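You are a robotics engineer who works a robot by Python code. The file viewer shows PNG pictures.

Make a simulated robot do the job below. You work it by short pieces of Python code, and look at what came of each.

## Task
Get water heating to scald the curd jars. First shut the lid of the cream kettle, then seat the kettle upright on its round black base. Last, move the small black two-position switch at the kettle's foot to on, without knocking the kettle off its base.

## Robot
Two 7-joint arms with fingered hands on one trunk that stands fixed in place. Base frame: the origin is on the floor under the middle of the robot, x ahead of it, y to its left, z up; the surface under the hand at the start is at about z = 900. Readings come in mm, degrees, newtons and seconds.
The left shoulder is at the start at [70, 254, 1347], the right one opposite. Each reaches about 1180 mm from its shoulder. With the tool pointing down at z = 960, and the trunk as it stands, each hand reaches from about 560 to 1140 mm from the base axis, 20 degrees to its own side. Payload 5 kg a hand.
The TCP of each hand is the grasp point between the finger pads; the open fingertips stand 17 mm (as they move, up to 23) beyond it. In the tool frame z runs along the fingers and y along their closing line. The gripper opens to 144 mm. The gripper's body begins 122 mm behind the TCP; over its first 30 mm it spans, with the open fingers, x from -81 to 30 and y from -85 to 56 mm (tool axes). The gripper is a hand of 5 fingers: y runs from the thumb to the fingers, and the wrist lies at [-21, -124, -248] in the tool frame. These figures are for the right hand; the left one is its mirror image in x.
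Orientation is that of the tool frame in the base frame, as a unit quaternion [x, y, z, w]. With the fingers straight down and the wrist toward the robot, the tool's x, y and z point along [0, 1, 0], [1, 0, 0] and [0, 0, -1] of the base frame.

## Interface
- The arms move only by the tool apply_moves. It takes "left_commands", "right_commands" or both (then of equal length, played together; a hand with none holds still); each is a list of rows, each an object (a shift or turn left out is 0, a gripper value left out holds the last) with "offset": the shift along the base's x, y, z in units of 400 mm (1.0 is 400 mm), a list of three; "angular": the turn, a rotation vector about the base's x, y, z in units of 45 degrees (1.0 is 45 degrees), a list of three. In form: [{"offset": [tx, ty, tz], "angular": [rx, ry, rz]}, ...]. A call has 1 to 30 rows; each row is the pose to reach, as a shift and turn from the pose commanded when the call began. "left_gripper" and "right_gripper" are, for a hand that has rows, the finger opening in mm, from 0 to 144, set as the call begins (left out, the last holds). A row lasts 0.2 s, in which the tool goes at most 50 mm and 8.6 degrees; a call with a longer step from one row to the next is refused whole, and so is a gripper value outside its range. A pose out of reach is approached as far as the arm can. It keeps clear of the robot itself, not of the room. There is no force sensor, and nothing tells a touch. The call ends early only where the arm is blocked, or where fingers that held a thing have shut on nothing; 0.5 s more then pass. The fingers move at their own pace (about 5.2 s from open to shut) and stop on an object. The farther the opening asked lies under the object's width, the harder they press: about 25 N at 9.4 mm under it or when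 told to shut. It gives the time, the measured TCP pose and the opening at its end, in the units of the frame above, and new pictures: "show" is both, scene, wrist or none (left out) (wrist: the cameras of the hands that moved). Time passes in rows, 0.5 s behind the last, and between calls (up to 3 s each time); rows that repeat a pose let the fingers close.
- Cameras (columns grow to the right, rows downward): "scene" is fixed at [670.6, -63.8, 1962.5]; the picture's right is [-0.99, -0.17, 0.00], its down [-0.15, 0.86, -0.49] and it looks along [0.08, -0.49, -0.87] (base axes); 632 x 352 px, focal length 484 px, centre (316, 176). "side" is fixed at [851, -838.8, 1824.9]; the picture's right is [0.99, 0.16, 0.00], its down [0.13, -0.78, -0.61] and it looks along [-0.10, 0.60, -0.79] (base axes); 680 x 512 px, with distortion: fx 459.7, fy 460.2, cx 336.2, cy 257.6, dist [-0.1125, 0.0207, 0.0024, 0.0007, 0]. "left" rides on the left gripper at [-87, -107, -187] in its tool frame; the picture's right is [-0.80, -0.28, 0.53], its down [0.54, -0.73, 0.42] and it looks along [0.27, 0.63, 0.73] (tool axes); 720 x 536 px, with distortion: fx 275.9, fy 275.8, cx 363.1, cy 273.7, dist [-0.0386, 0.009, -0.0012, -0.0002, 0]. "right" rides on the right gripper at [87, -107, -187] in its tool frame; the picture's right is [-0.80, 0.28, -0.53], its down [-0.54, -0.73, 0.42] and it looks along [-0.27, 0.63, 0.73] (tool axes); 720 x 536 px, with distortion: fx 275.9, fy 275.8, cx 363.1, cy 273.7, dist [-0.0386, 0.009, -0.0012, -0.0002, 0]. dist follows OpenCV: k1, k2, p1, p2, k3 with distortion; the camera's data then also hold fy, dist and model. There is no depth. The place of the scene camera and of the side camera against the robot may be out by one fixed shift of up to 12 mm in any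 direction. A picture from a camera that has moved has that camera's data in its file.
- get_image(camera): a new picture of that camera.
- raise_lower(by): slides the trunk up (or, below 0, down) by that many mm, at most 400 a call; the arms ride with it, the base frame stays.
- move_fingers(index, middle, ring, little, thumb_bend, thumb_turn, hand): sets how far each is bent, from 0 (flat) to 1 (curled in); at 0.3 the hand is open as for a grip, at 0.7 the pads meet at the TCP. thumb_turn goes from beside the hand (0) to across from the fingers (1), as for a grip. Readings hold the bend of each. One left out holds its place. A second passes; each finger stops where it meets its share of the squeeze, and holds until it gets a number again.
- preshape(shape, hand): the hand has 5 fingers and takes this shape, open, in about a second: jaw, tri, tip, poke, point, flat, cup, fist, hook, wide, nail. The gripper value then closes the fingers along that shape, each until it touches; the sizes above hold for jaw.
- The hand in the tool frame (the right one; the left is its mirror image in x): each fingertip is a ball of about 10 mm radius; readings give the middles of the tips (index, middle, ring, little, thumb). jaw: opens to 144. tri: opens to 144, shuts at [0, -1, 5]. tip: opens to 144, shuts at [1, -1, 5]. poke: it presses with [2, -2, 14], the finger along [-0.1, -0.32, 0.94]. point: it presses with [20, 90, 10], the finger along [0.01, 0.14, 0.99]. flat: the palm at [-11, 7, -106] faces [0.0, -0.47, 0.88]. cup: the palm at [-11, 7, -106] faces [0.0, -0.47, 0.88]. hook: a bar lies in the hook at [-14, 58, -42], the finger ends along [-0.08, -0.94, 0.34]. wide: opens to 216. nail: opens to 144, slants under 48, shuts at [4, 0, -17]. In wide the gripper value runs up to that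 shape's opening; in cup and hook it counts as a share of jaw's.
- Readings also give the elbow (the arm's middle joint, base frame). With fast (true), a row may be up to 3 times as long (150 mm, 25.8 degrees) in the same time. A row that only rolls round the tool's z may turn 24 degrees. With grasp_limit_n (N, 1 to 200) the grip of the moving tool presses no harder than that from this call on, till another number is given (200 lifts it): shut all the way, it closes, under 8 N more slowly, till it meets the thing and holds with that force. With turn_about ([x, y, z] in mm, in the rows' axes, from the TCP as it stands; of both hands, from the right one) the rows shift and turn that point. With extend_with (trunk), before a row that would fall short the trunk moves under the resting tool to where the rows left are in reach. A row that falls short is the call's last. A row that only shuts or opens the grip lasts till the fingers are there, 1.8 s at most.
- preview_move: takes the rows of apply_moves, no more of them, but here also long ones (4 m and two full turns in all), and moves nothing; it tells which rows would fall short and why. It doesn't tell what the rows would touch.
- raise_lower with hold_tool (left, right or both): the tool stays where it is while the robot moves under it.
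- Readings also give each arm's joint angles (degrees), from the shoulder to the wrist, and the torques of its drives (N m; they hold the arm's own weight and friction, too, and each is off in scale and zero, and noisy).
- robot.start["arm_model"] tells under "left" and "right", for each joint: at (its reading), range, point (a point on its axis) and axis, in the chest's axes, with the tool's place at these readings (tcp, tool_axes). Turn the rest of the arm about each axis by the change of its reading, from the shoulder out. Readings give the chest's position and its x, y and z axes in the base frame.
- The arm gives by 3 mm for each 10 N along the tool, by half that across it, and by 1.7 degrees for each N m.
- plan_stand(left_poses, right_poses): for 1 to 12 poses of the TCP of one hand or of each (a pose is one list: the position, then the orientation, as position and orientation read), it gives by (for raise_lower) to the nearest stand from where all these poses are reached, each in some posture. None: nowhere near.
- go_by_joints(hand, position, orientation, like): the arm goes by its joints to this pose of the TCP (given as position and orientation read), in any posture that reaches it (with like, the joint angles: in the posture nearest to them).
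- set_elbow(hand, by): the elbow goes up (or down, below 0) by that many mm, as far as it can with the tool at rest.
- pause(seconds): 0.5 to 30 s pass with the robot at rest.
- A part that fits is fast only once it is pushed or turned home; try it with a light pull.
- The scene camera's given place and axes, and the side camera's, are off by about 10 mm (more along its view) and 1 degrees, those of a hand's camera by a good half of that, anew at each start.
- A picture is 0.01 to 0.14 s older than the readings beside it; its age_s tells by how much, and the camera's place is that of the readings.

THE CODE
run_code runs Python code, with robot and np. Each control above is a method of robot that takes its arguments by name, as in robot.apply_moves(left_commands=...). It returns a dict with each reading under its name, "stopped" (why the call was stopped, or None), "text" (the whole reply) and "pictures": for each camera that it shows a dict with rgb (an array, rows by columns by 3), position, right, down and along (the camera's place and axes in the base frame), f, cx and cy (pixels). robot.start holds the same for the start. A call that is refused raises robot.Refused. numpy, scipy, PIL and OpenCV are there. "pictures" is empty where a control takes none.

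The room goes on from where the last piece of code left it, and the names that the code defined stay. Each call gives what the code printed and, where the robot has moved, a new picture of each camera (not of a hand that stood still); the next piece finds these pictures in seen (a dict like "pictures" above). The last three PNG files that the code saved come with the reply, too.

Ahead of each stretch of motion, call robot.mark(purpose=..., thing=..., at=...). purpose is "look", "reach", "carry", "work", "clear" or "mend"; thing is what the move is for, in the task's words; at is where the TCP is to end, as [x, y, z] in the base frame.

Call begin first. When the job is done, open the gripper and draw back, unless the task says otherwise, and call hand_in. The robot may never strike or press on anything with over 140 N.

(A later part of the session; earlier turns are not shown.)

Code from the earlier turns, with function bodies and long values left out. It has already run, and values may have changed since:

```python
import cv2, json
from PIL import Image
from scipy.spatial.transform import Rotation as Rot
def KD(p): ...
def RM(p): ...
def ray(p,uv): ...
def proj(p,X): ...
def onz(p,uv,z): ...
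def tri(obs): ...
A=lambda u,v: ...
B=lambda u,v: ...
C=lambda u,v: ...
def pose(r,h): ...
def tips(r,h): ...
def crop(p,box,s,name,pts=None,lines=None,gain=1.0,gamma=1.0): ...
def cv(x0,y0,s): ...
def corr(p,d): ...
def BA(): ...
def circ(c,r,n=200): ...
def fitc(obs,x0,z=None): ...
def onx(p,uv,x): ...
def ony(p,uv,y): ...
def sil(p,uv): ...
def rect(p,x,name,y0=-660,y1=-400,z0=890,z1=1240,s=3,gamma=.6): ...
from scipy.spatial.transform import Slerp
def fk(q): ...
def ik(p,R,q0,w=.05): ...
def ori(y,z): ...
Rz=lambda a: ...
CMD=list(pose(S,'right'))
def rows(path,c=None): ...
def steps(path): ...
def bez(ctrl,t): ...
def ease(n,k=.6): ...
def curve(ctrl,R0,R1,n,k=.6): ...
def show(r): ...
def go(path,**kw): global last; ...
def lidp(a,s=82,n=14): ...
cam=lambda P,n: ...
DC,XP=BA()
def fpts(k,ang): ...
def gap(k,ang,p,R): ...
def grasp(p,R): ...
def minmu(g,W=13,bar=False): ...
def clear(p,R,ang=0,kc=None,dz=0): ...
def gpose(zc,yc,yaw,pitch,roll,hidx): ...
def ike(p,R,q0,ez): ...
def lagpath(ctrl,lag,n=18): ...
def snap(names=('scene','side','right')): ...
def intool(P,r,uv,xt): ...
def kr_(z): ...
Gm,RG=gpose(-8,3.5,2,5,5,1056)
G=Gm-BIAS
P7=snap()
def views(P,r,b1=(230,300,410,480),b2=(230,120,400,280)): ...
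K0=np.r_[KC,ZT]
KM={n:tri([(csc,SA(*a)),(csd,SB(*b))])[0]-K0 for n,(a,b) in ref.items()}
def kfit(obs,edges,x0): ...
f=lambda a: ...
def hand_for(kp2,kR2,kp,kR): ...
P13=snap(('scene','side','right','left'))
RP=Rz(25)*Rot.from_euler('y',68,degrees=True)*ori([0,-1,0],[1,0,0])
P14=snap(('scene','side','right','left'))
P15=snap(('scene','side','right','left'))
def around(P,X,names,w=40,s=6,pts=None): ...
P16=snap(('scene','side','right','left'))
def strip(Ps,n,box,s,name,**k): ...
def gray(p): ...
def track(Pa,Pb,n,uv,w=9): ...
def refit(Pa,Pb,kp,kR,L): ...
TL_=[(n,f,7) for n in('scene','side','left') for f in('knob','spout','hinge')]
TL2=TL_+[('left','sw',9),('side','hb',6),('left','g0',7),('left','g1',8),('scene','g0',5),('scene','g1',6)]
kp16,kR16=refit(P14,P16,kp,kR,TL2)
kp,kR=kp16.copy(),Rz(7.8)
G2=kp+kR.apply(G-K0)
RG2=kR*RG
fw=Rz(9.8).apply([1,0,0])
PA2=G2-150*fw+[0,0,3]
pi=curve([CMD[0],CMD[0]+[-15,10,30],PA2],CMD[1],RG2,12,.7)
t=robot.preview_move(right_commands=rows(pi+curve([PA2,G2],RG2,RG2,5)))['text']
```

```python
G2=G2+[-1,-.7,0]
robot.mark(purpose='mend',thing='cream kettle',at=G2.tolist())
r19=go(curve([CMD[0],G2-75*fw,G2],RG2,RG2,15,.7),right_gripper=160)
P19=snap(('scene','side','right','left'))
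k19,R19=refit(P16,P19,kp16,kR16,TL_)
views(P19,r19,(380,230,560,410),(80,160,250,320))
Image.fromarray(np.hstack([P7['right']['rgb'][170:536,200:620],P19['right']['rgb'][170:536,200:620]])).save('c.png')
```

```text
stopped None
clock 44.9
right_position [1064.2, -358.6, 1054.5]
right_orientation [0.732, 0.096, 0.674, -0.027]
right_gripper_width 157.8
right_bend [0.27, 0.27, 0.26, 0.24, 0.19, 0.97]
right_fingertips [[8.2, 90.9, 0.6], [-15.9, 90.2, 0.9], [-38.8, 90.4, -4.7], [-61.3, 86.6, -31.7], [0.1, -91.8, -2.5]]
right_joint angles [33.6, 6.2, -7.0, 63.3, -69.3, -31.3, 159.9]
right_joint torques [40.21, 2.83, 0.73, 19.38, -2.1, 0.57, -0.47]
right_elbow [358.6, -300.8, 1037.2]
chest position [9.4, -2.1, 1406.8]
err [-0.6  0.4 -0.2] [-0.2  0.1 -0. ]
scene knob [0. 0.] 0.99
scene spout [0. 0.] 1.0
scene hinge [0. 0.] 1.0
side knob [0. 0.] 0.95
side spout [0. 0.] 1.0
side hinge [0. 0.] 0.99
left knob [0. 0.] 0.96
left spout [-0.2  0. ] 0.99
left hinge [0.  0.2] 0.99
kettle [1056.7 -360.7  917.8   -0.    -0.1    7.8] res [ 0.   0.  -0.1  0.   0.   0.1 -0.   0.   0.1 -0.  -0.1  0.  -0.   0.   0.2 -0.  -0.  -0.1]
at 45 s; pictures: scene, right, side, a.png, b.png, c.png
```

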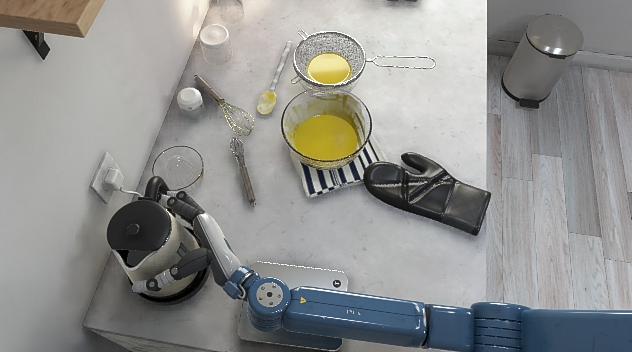

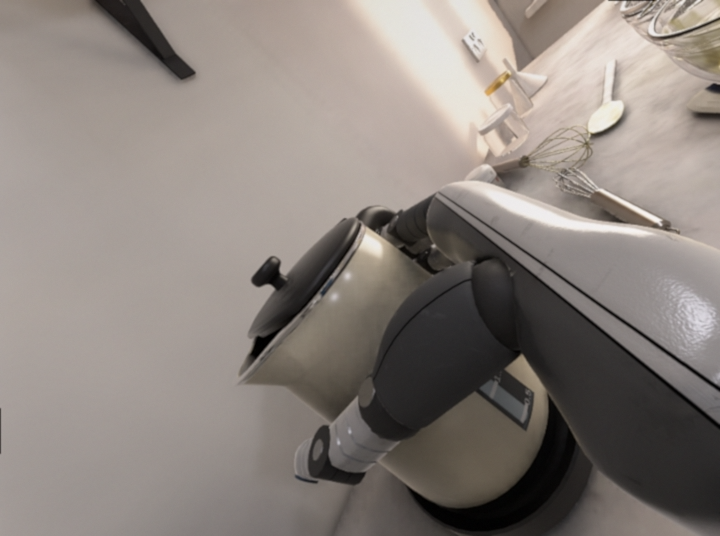

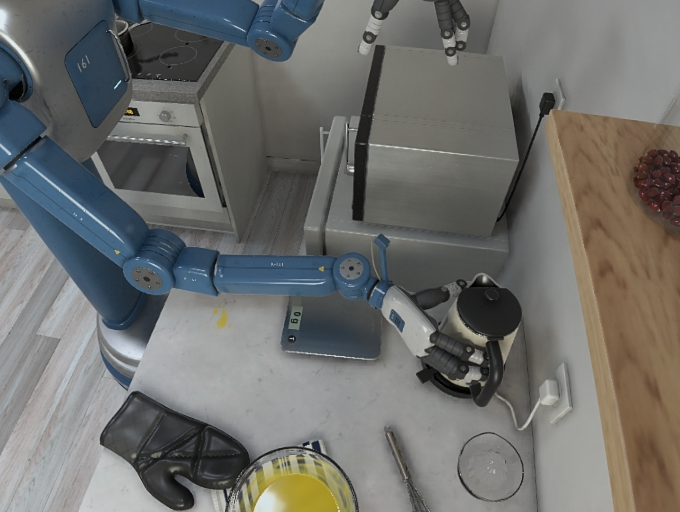

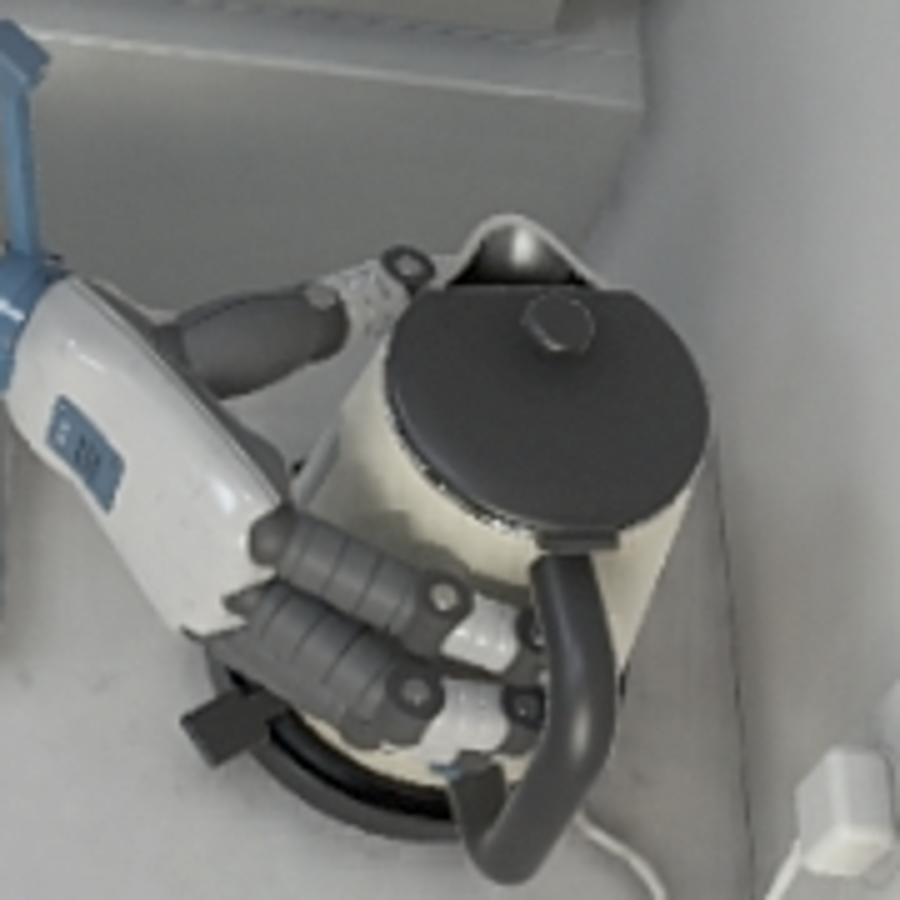

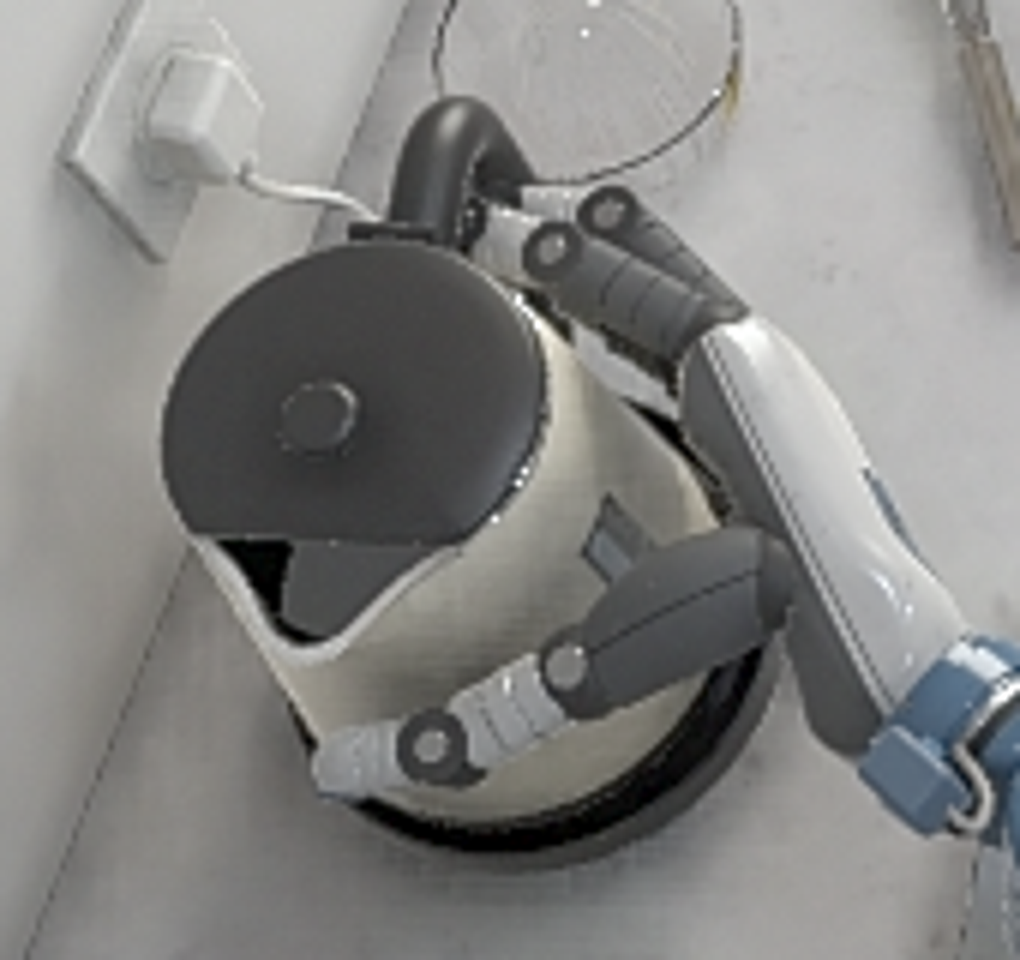

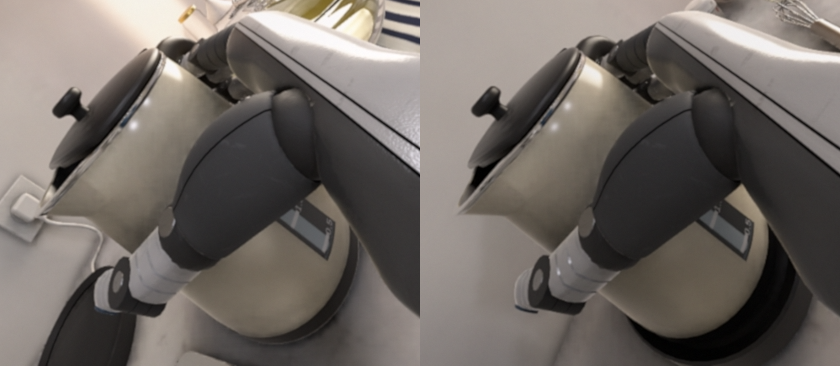

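```python
robot.mark(purpose='mend',thing='cream kettle',at=(G2+[-9,-1,2]).tolist())
r20=go([tuple(CMD)],right_gripper=0)
Rlv=Rot.from_rotvec(Rz(9.8).apply([0,-2.7,0]),degrees=True)*RG2
if r20['right_gripper_width']<142:
    r21=go(curve([G2,G2+[-2,0,9],G2+[-9,-1.5,10]],RG2,Rlv,5,.8))
    P21=snap(('scene','side','right','left'))
    KM['pm']=(KM['pb']+KM['pl'])/2
    kp,kR=refit(P19,P21,k19,R19,TL_+[('side','pm',7)])
    views(P21,r21,(380,230,560,410),(80,160,250,320))
```

```text
stopped None
clock 47.0
right_position [1062.5, -358.3, 1054.6]
right_orientation [0.732, 0.097, 0.674, -0.025]
right_gripper_width 128.9
right_bend [0.32, 0.37, 0.36, 0.37, 0.34, 0.98]
right_fingertips [[8.9, 77.8, 5.7], [-15.7, 70.2, 5.1], [-38.5, 72.4, 1.5], [-61.3, 71.6, -21.7], [1.2, -75.0, 5.1]]
right_joint angles [33.5, 6.3, -7.1, 63.4, -69.8, -31.4, 160.1]
right_joint torques [42.18, 1.93, 1.12, 20.76, -2.09, 1.0, -0.29]
right_elbow [357.7, -299.2, 1036.1]
chest position [9.5, -2.2, 1406.8]
err [-2.3  0.7 -0.1] [-0.4  0.1 -0.1]
stopped None
clock 49.1
right_position [1054.6, -359.4, 1066.5]
right_orientation [0.714, 0.09, 0.693, -0.03]
right_gripper_width 128.1
right_bend [0.32, 0.39, 0.38, 0.38, 0.34, 0.98]
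right_fingertips [[7.6, 77.2, 6.2], [-15.6, 67.5, 5.9], [-38.8, 69.0, 0.2], [-60.7, 69.3, -21.1], [-0.8, -79.5, 3.8]]
right_joint angles [32.0, 6.3, -6.8, 66.0, -71.8, -31.4, 163.4]
right_joint torques [51.55, 3.94, 2.2, 28.38, -3.52, 1.12, 0.04]
right_elbow [344.3, -298.7, 1033.0]
chest position [11.3, -2.7, 1406.2]
err [-1.2  1.1  1.8] [ 0.3 -0.1 -0.1]
scene knob [4. 0.] 0.9
scene spout [4.  0.8] 0.86
scene hinge [2.8 0. ] 0.93
side knob [-5.  -4.2] 0.82
side spout [-4.8 -4.5] 0.98
side hinge [-3.8 -4. ] 0.98
left knob [4.5 1. ] 0.96
left spout [2.8 1.5] 0.93
left hinge [ 3.5 -0.2] 0.99
side pm [-2.  -2.5] 0.99
kettle [1051.2 -356.   926.2    0.5   -1.5    8.8] res [-0.2  0.2  0.  -0.1  0.   0.1  0.1 -0.  -0.1  0.1 -0.2 -0.1 -0.5 -0.4  0.4  0.1  0.2  0.2  0.2 -0. ]
at 49 s; pictures: scene, right, side, a.png, b.png
```

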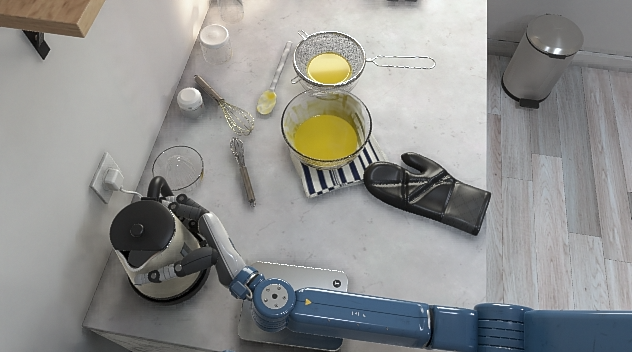

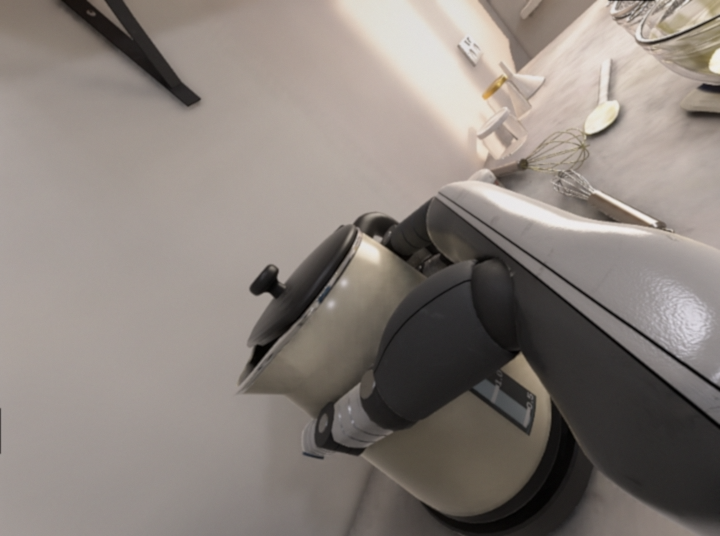

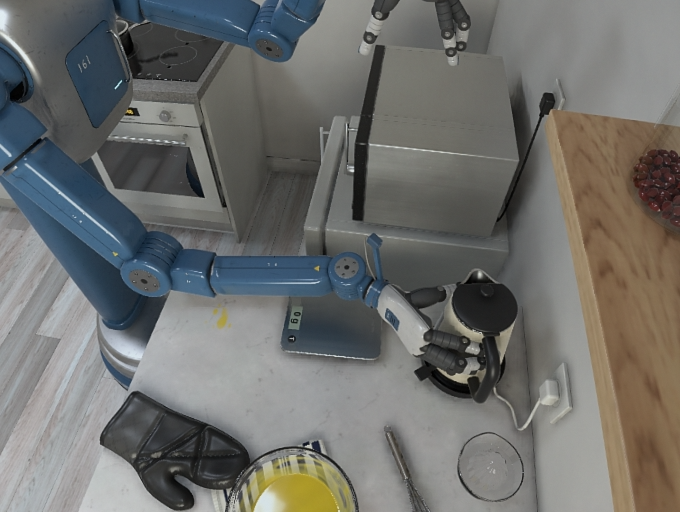

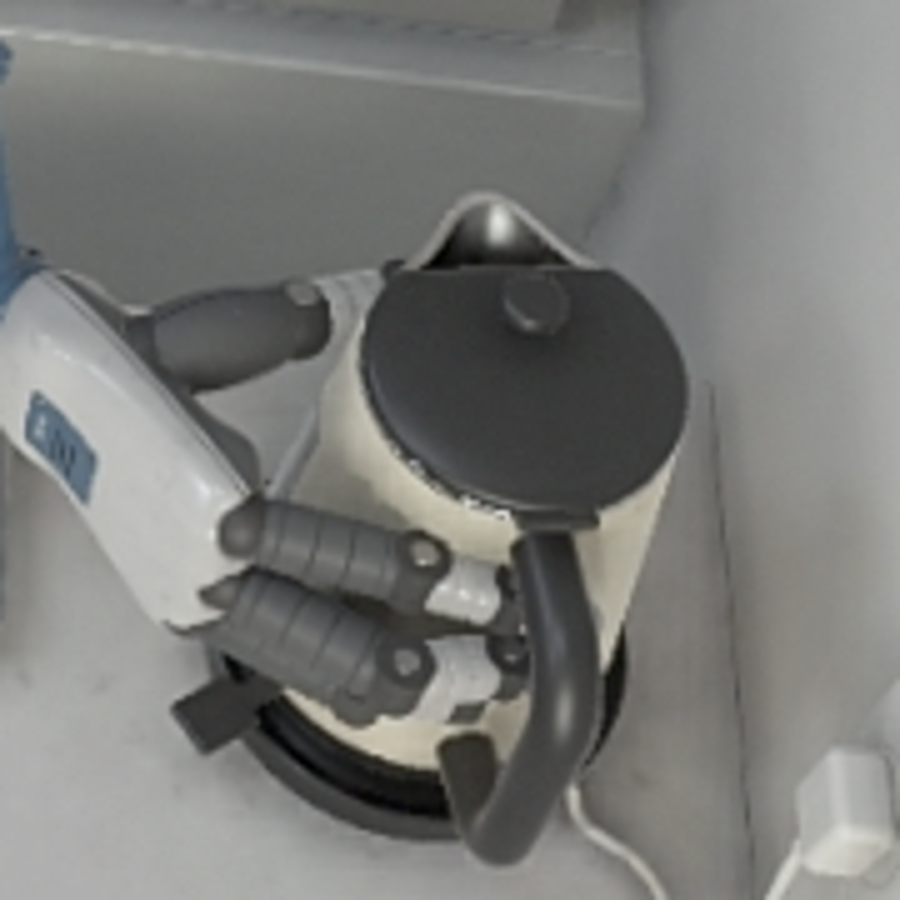

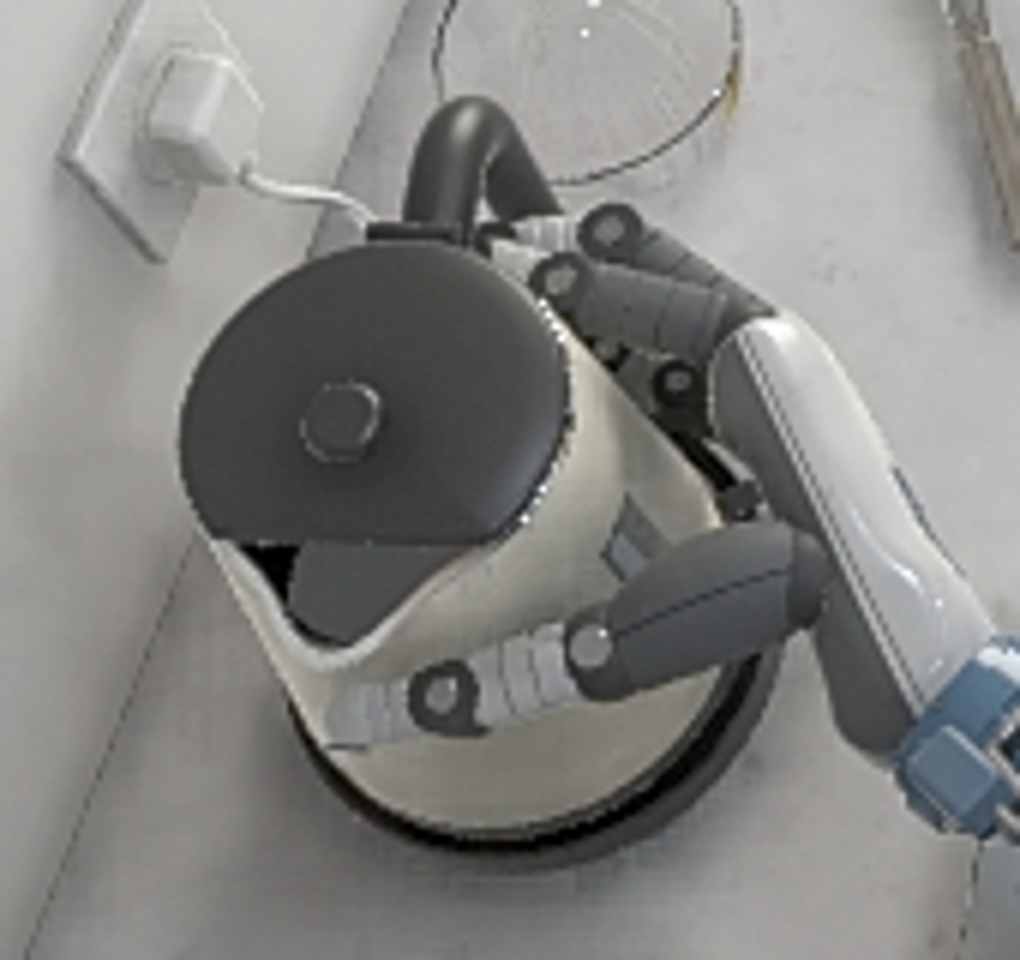

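```python
T=np.array([1049.3,-361,913.3])
pj=[hand_for(a,b,kp,kR) for a,b in curve([kp,T+[0,0,12],T+[0,0,6],T],kR,Rz(8.5),6,.7)]
t=robot.preview_move(right_commands=rows(pj))['text'];print(t)
if t.startswith('every'):
    robot.mark(purpose='mend',thing='cream kettle',at=pj[-1][0].tolist())
    r22=go(pj)
    P22=snap(('scene','side','left'))
    k22,R22=refit(P19,P22,k19,R19,TL_+[('side','pm',7)])
    if np.linalg.norm(k22[:2]-T[:2])<2.5 and k22[2]<919.5:
        robot.mark(purpose='clear',thing='cream kettle',at=(CMD[0]-180*fw).tolist())
        r23=go([(CMD[0]+[-1,1.5,2],CMD[1])]*4,right_gripper=157)
        P23=snap(('scene','side','right','left'))
        kp,kR=refit(P19,P23,k19,R19,TL_+[('side','pm',7)])
        views(P23,r23,(380,230,560,410),(80,160,250,320))
```

```text
every row is in reach
right fingertips at the last pose, as now bent (base frame): [[1075.0, -437.0, 1067.0], [1072.0, -430.0, 1043.0], [1065.0, -435.0, 1021.0], [1044.0, -441.0, 1000.0], [1047.0, -285.0, 1044.0]]
stopped None
clock 50.7
right_position [1054.2, -363.0, 1056.7]
right_orientation [0.725, 0.095, 0.682, -0.019]
right_gripper_width 128.0
right_bend [0.32, 0.38, 0.38, 0.38, 0.34, 0.97]
right_fingertips [[7.2, 76.6, 5.9], [-15.6, 67.5, 5.9], [-38.8, 69.0, 0.2], [-60.9, 70.2, -21.1], [1.9, -77.1, 4.5]]
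right_joint angles [32.3, 6.4, -6.9, 64.6, -72.2, -31.5, 162.4]
right_joint torques [44.8, 4.28, 2.07, 22.6, -2.42, 0.41, -0.02]
right_elbow [348.8, -303.6, 1031.0]
chest position [10.3, -1.0, 1406.6]
err [-3.1  0.9  5. ] [-0.5  0.1 -0.4]
scene knob [4.2 0.2] 0.93
scene spout [4. 0.] 0.9
scene hinge [4. 0.] 0.94
side knob [-4.2  0. ] 0.87
side spout [-4.  -0.2] 0.99
side hinge [-4.2 -0.2] 0.98
left knob [4.2 1.8] 0.95
left spout [3.2 2. ] 0.97
left hinge [4.2 1.5] 0.99
side pm [-3.8  0. ] 0.99
kettle [1049.3 -361.7  918.1   -0.1   -0.2    7.7] res [-0.1 -0.1  0.1  0.1 -0.1  0.1  0.1 -0.2  0.2  0.1 -0.   0.1 -0.2  0.1  0.2  0.1  0.2  0.   0.1 -0.1]
stopped None
clock 52.7
right_position [1054.4, -363.2, 1055.2]
right_orientation [0.725, 0.092, 0.682, -0.024]
right_gripper_width 160.4
right_bend [0.27, 0.28, 0.27, 0.26, 0.38, 0.97]
right_fingertips [[7.4, 90.9, -0.1], [-15.0, 88.8, 2.3], [-39.7, 88.9, -3.4], [-60.9, 86.1, -31.1], [0.1, -88.9, -1.5]]
right_joint angles [32.3, 6.3, -6.6, 64.7, -71.5, -31.5, 162.0]
right_joint torques [39.61, 4.16, 1.13, 19.48, -2.05, 0.55, -0.46]
right_elbow [346.3, -299.6, 1031.2]
chest position [9.8, -1.0, 1406.5]
err [-1.9 -0.8  1.5] [ 0.2  0.1 -0.2]
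scene knob [4.2 0.2] 0.91
scene spout [4.  0.2] 0.91
scene hinge [3.8 0.2] 0.94
side knob [-4.2 -0.2] 0.83
side spout [-4.  -0.2] 0.99
side hinge [-4.  -0.2] 0.97
left knob [4. 2.] 0.96
left spout [3.  2.2] 0.98
left hinge [3.8 1.8] 0.99
side pm [-3.8  0. ] 0.99
kettle [1049.2 -361.2  917.8   -0.    -0.1    7.9] res [-0.2  0.1  0.2  0.1 -0.1  0.1  0.2  0.   0.1  0.  -0.1  0.  -0.2  0.   0.3  0.1  0.3 -0.   0.1 -0.1]
at 53 s; pictures: scene, right, side, a.png, b.png
```

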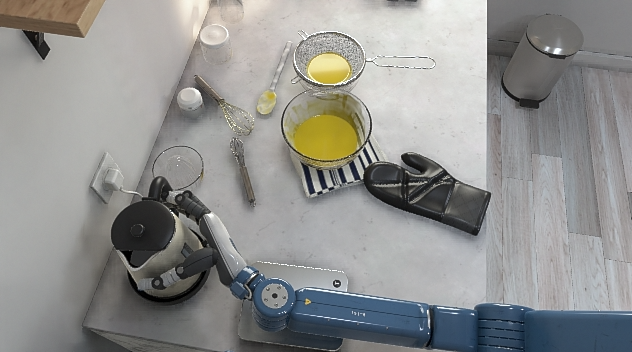

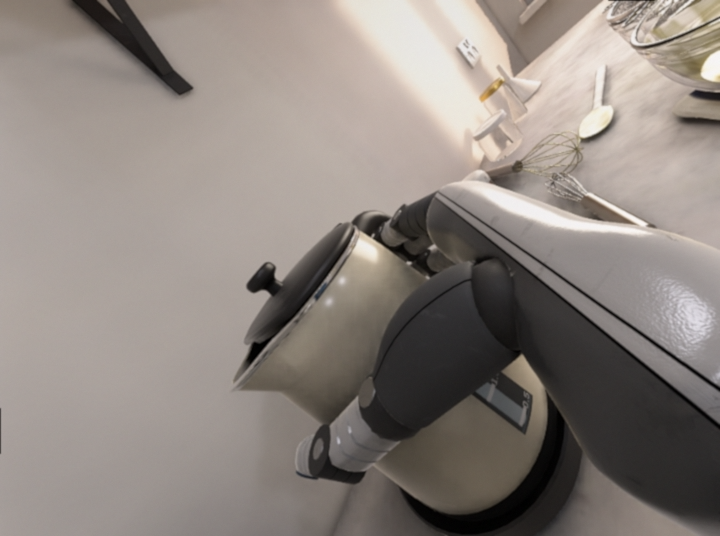

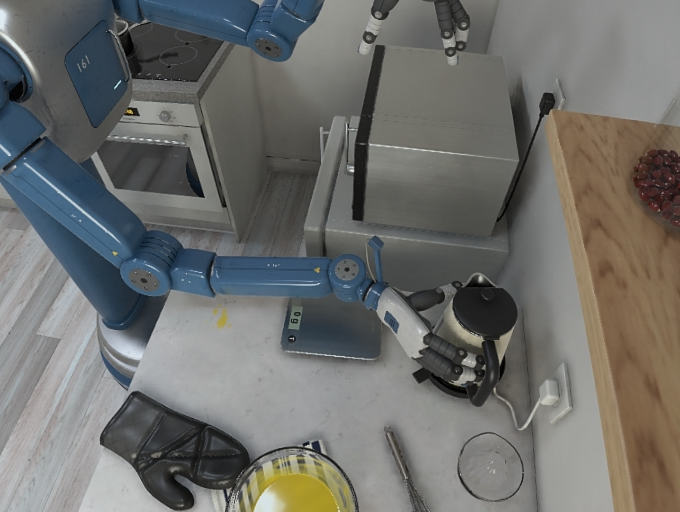

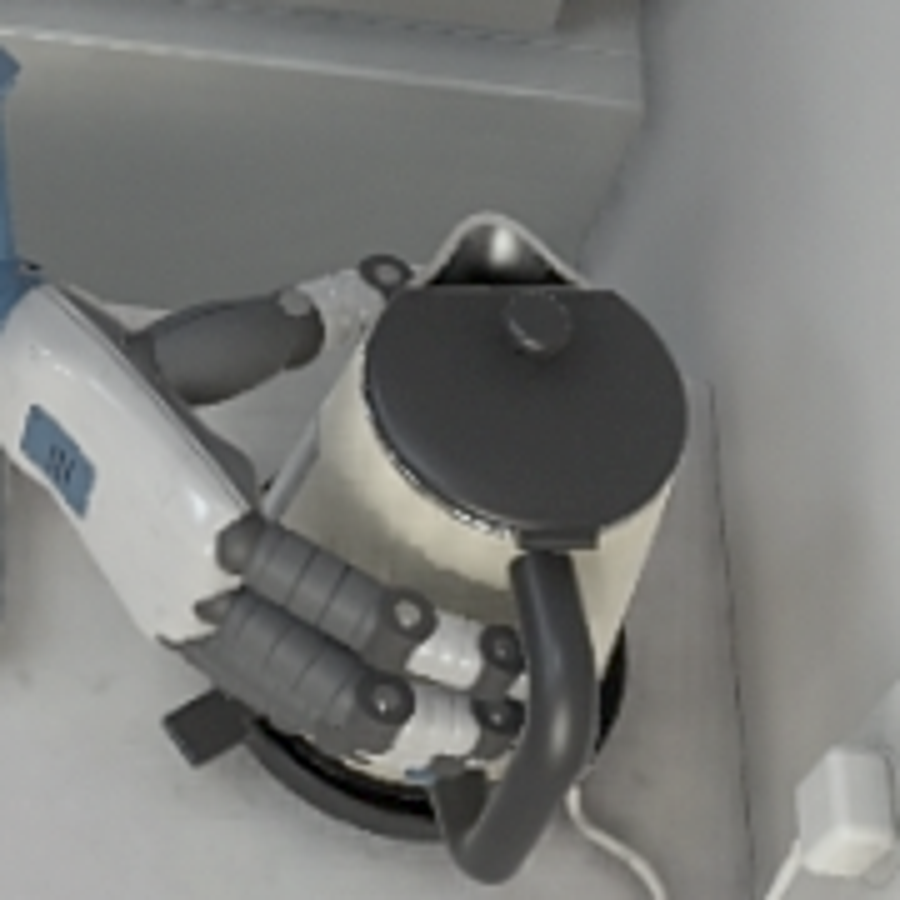

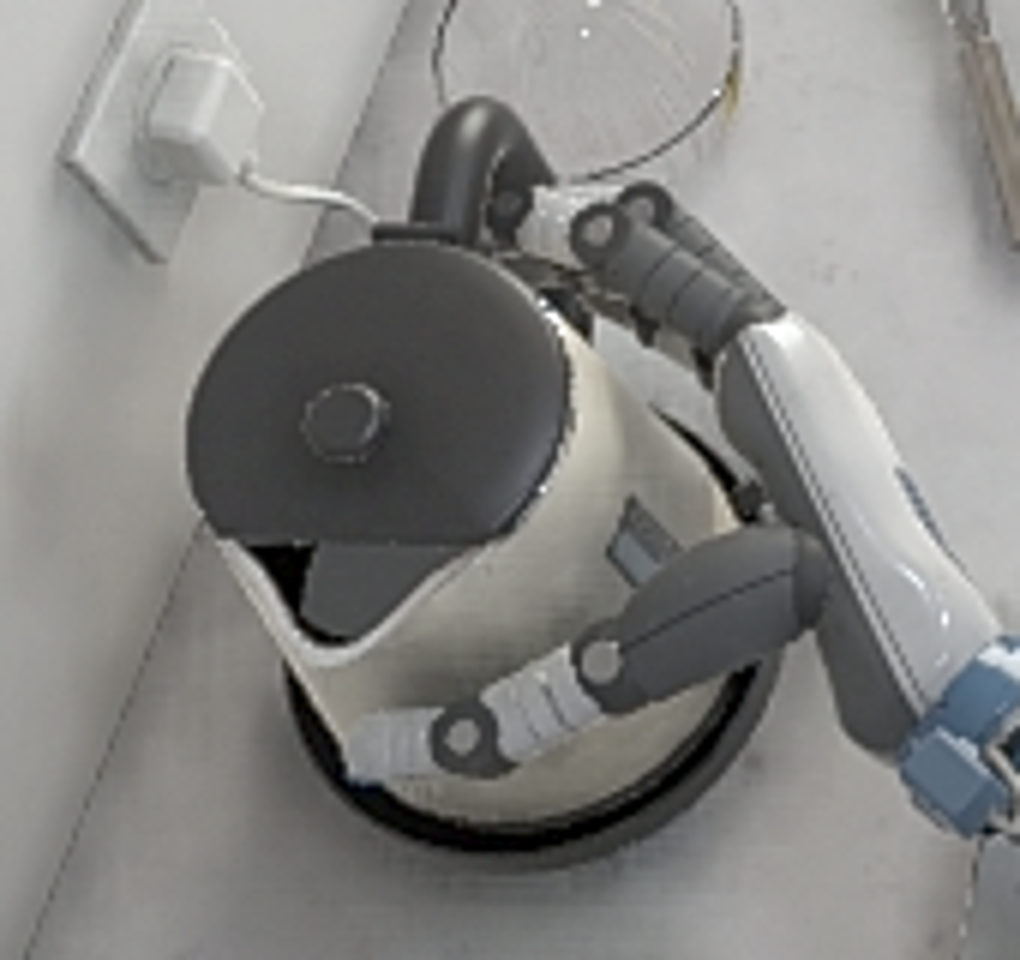

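```python
k23,R23=kp.copy(),kR
p0,R0=CMD
pk=[(p0-fw*d+[0,1,0],R0) for d in(4,13,27,45)]
Rm=Slerp([0,1],Rot.concatenate([R0,RP]))(.3);s=Slerp([0,1],Rot.concatenate([R0,Rm]));n=7
PM=np.array([895,-402,1050.]);a0=pk[-1][0]
pk+=[(bez([a0,a0-fw*50,PM],1-(1-t)**1.5),s(min(1,e))) for t,e in zip(np.arange(1,n+1)/n,ease(n,.8))]
print(steps(pk).T,PM+Rm.apply([0,-44,-135]),PM+Rm.apply([-30,45,-110]))
robot.mark(purpose='clear',thing='cream kettle',at=PM.tolist())
r24=go(pk)
SW=kp+kR.apply(KM['sw'])
if not r24['stopped']:
    robot.mark(purpose='reach',thing="switch at the kettle's foot",at=(SW+[0,0,25]).tolist())
    r25=robot.preshape(shape='poke',hand='right');show(r25)
    P25=snap(('scene','side','right','left'))
    kp,kR=refit(P23,P25,k23,R23,TL_+[('side','pm',7)])
```

```text
[[ 4.   9.  14.  18.  21.5 21.4 20.7 19.4 17.2 13.8  7.7]
 [ 0.   0.   0.   0.   1.4  2.8  3.6  3.9  3.6  2.8  1.4]] [ 762.5 -386.5 1098.7] [ 797.  -472.8 1070.2]
stopped None
clock 56.1
right_position [894.6, -404.6, 1051.0]
right_orientation [0.825, 0.133, 0.549, -0.03]
right_gripper_width 158.8
right_bend [0.29, 0.28, 0.27, 0.26, 0.38, 0.97]
right_fingertips [[8.0, 88.7, 1.2], [-15.0, 88.8, 2.3], [-39.7, 88.9, -3.4], [-60.9, 86.1, -31.1], [0.1, -88.9, -1.5]]
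right_joint angles [15.5, 21.3, -9.7, 100.8, -25.8, -53.3, 118.9]
right_joint torques [28.29, 10.29, 7.59, 17.27, -2.28, 2.01, -0.48]
right_elbow [221.4, -416.4, 993.9]
chest position [8.1, -1.2, 1406.0]
err [-0.4 -2.6  1. ] [ 0.   0.2 -0.2]
stopped None
clock 57.7
right_position [894.2, -404.1, 1051.1]
right_orientation [0.825, 0.133, 0.548, -0.03]
right_gripper_width 0.1
right_bend [0.69, 0.92, 0.93, 0.93, 1.0, 0.97]
right_fingertips [[2.1, 7.4, 5.6], [-13.3, -5.3, -63.6], [-36.1, -9.7, -73.2], [-54.8, -13.0, -81.5], [13.4, 1.0, -56.3]]
right_joint angles [15.5, 21.3, -9.7, 100.9, -25.7, -53.4, 118.9]
right_joint torques [28.14, 10.65, 7.37, 17.11, -2.18, 2.0, -0.31]
right_elbow [219.3, -418.2, 993.2]
chest position [8.2, -1.0, 1405.9]
err [-0.8 -2.1  1.1] [ 0.   0.3 -0.2]
scene knob [0. 0.] 1.0
scene spout [0. 0.] 0.99
scene hinge [0. 0.] 1.0
side knob [0. 0.] 0.99
side spout [0. 0.] 1.0
side hinge [0. 0.] 1.0
left knob [0. 0.] 0.93
left spout [ 0.2 -0.2] 0.99
left hinge [0.2 0. ] 1.0
side pm [0. 0.] 1.0
kettle [1049.2 -361.2  917.9    0.    -0.1    7.9] res [ 0.  -0.1  0.  -0.1  0.1 -0.1 -0.   0.   0.   0.  -0.   0.   0.1 -0.1 -0.2  0.2 -0.1 -0.1 -0.  -0. ]
at 58 s; pictures: scene, right, side
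```

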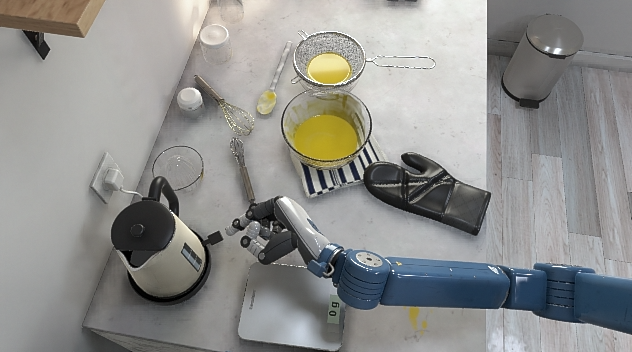

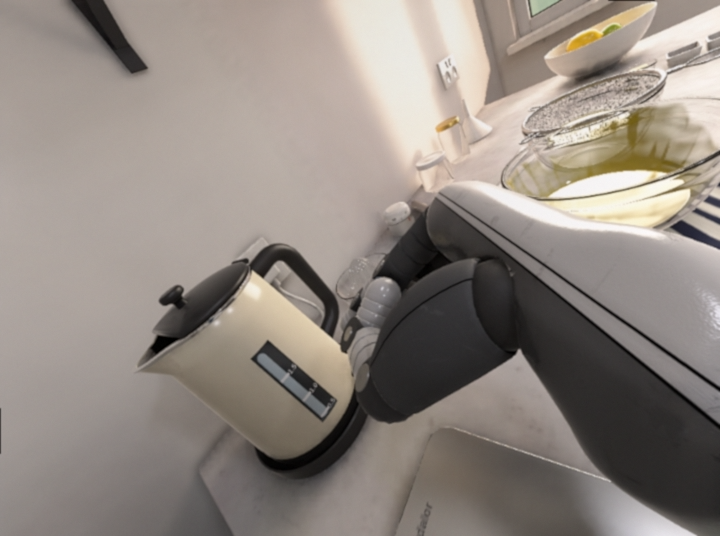

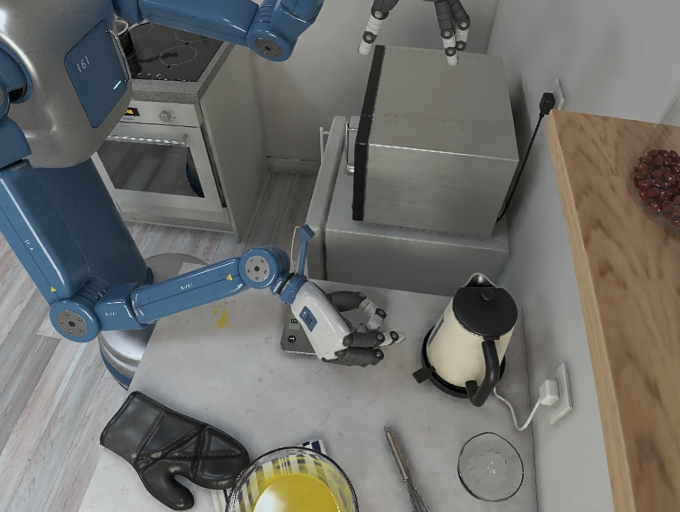

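```python
TIP=np.array([4,0.3,3.8]);u=(SW-kp)*[1,1,0];u/=np.linalg.norm(u)
Q1=SW+u*1+[0,0,21]-RP.apply(TIP);print(SW,Q1)
robot.mark(purpose='reach',thing="switch at the kettle's foot",at=Q1.tolist())
pl_=curve([CMD[0],Q1+[-20,-4,60],Q1+[0,0,25],Q1],CMD[1],RP,10,.8);print(steps(pl_).max(0))
r26=go(pl_)
P26=snap(('scene','side','right','left'))
def swv(P,r,name='a.png'):
    pts=[SW,tips(r,'right')[0]];print(pts)
    Image.fromarray(np.vstack([around(P,SW,('scene','side'),pts=pts),around(P,SW,('right','left'),pts=pts)])).save(name)
swv(P26,r26)
```

```text
[ 961.1 -426.8  939.1] [ 955.6 -429.3  962.1]
[17.   6.3]
stopped None
clock 60.2
right_position [954.1, -429.0, 963.5]
right_orientation [0.958, 0.212, 0.186, -0.04]
right_gripper_width 0.1
right_bend [0.71, 0.93, 0.95, 0.96, 1.0, 1.0]
right_fingertips [[2.6, 0.5, 5.5], [-13.1, -5.1, -67.5], [-36.1, -9.0, -77.6], [-53.3, -12.2, -87.0], [8.8, -4.7, -57.8]]
right_joint angles [40.2, 24.2, -21.1, 74.4, 0.6, -78.5, 83.4]
right_joint torques [39.91, 8.92, 8.24, 15.36, -1.86, 1.42, -0.21]
right_elbow [373.4, -431.7, 1096.3]
chest position [8.8, -2.4, 1405.8]
err [-1.5  0.3  1.4] [-0.1 -0.  -0.1]
[array([ 961.1, -426.8,  939.1]), array([ 958.4, -427.6,  959.4])]
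scene 174 198
side 381 334
right 301 299
left 608 207
at 60 s; pictures: scene, right, side, a.png
```

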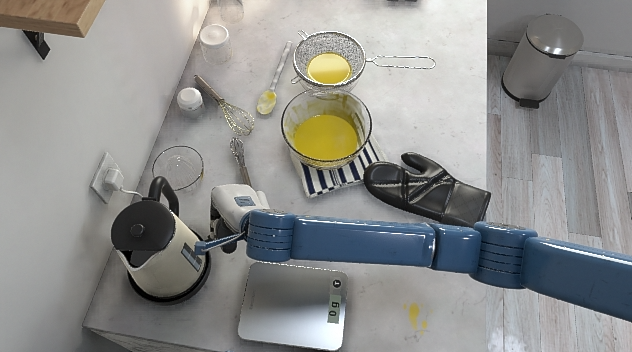

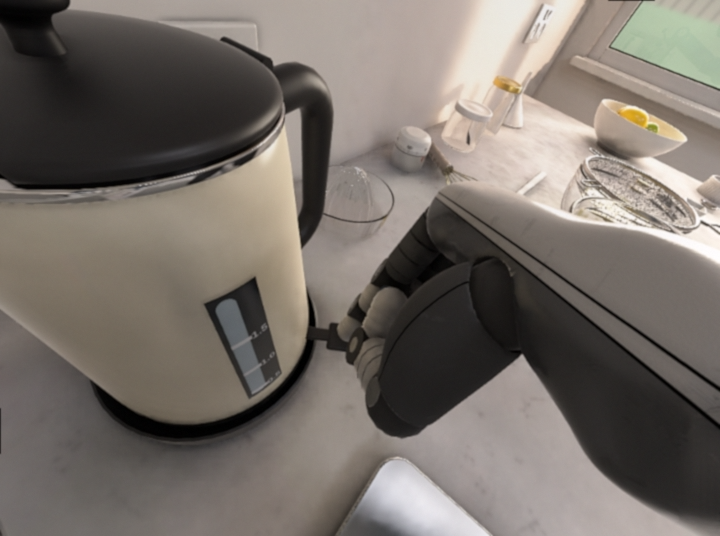

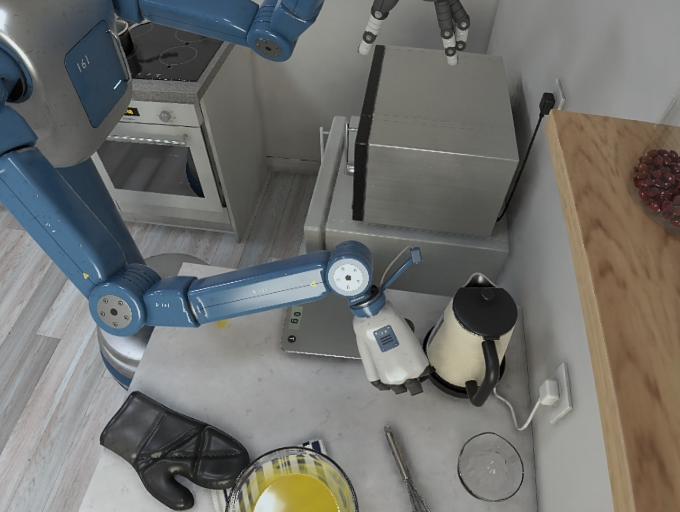

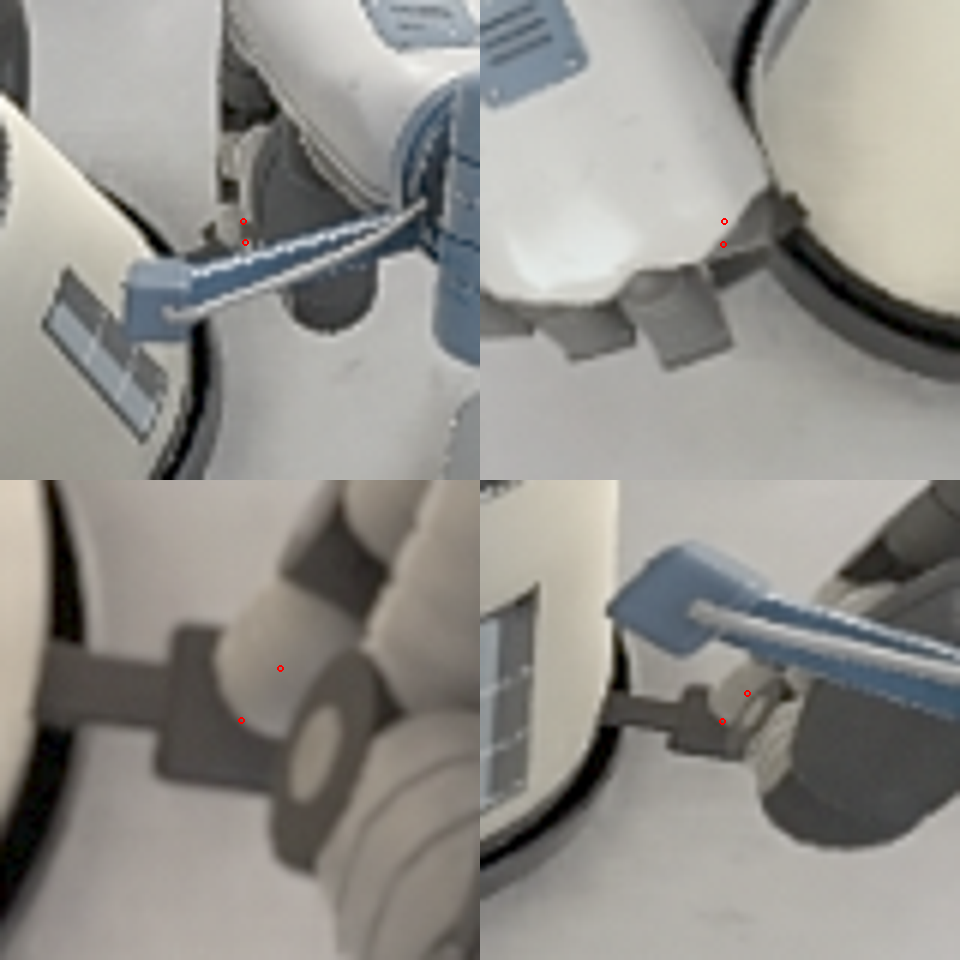

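```python
Q2=Q1-u*1.5+[0,0,-17]
robot.mark(purpose='work',thing="switch at the kettle's foot",at=Q2.tolist())
r27=go(curve([Q1,Q2],RP,RP,5,.7))
P27=snap(('scene','side','right','left'))
swv(P27,r27)
refit(P26,P27,k23,R23,TL_)
```

```text
stopped None
clock 61.7
right_position [955.0, -428.7, 945.5]
right_orientation [0.958, 0.212, 0.186, -0.04]
right_gripper_width 0.1
right_bend [0.71, 0.93, 0.95, 0.96, 1.0, 1.0]
right_fingertips [[4.3, -2.4, 3.1], [-13.1, -5.1, -67.5], [-36.1, -9.0, -77.6], [-53.3, -12.2, -87.0], [8.1, -5.0, -57.7]]
right_joint angles [39.9, 24.2, -22.2, 72.9, 0.6, -76.7, 84.6]
right_joint torques [39.06, 10.71, 8.34, 15.46, -1.91, 1.22, -0.31]
right_elbow [370.7, -433.0, 1095.6]
chest position [9.0, -2.7, 1406.1]
err [-1.8 -0.3  0.4] [-0.1 -0.  -0.1]
[array([ 961.1, -426.8,  939.1]), array([ 958.7, -424.4,  944.2])]
scene 174 198
side 381 334
right 305 290
left 608 207
scene knob [0. 0.] 1.0
scene spout [0. 0.] 1.0
scene hinge [0. 0.] 1.0
side knob [0. 0.] 0.99
side spout [0. 0.] 1.0
side hinge [0. 0.] 1.0
left knob [0. 0.] 0.98
left spout [0. 0.] 1.0
left hinge [0. 0.] 1.0
kettle [1049.2 -361.2  917.8   -0.    -0.1    7.9] res [0. 0. 0. 0. 0. 0. 0. 0. 0. 0. 0. 0. 0. 0. 0. 0. 0. 0.]
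at 62 s; pictures: scene, right, side, a.png
```

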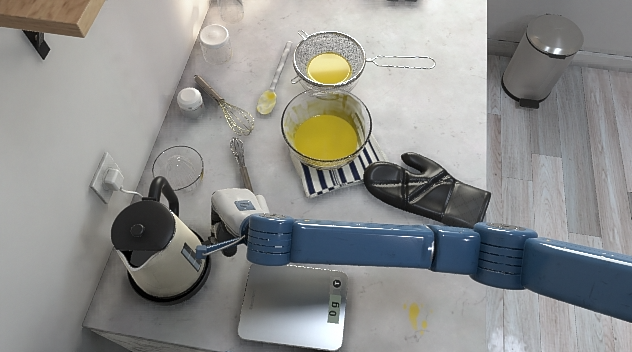

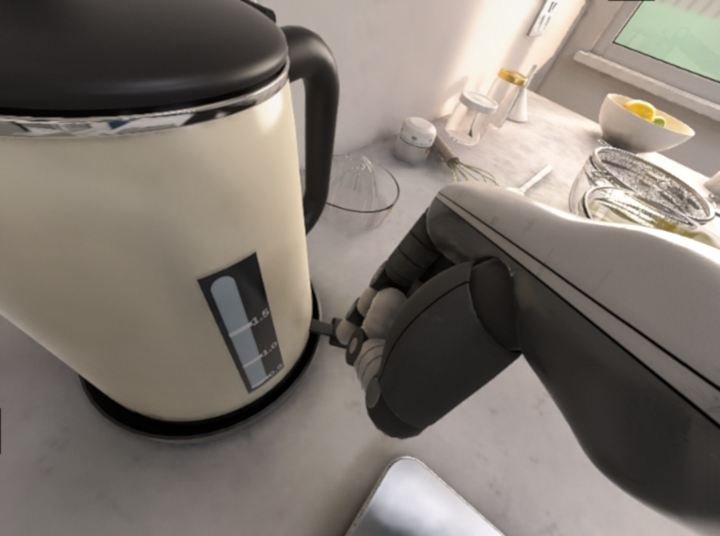

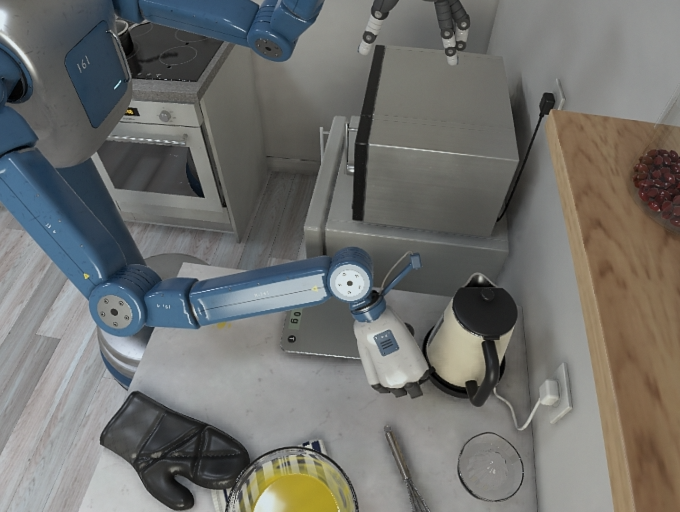

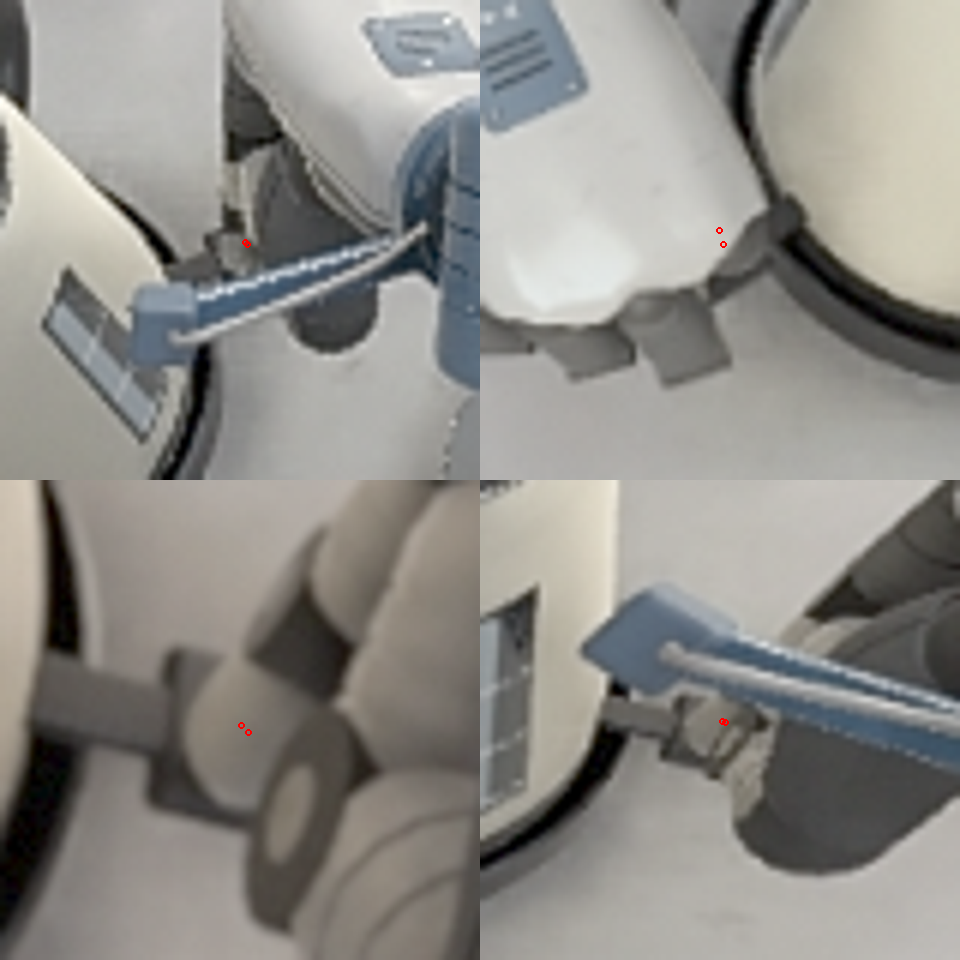

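```python
Q3=Q2-u*1.5+RP.apply([0,1.5,0])+[0,0,-5]
robot.mark(purpose='work',thing="switch at the kettle's foot",at=Q3.tolist())
r28=go(curve([Q2,Q3],RP,RP,2,.5))
P28=snap(('scene','side','right','left'))
swv(P28,r28)
refit(P26,P28,k23,R23,TL_)
```

```text
stopped None
clock 62.7
right_position [955.7, -430.1, 944.7]
right_orientation [0.959, 0.212, 0.187, -0.039]
right_gripper_width 0.1
right_bend [0.71, 0.93, 0.95, 0.96, 1.0, 1.0]
right_fingertips [[3.8, -0.5, 3.4], [-13.1, -5.1, -67.5], [-36.1, -9.0, -77.6], [-53.3, -12.2, -87.0], [8.8, -3.9, -57.8]]
right_joint angles [40.2, 24.1, -22.2, 72.1, 0.5, -76.2, 84.5]
right_joint torques [35.89, 8.29, 7.01, 13.38, -1.34, 0.9, -0.35]
right_elbow [373.0, -429.9, 1097.6]
chest position [8.3, -2.2, 1405.8]
err [-2.9 -1.2  4.6] [-0.2 -0.1 -0.1]
[array([ 961.1, -426.8,  939.1]), array([ 959.8, -427.6,  943. ])]
scene 174 198
side 381 334
right 307 294
left 608 207
scene knob [0. 0.] 0.97
scene spout [0. 0.] 0.99
scene hinge [0. 0.] 1.0
side knob [0. 0.] 0.98
side spout [0. 0.] 1.0
side hinge [0. 0.] 1.0
left knob [-0.2  0. ] 0.93
left spout [0. 0.] 1.0
left hinge [0. 0.] 1.0
kettle [1048.1 -361.5  917.8   -0.1    0.2    7.9] res [-0.1  0.   0.   0.  -0.   0.   0.1 -0.  -0.   0.  -0.  -0.   0.1  0.  -0.   0.  -0.   0. ]
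at 63 s; pictures: scene, side, a.png
```

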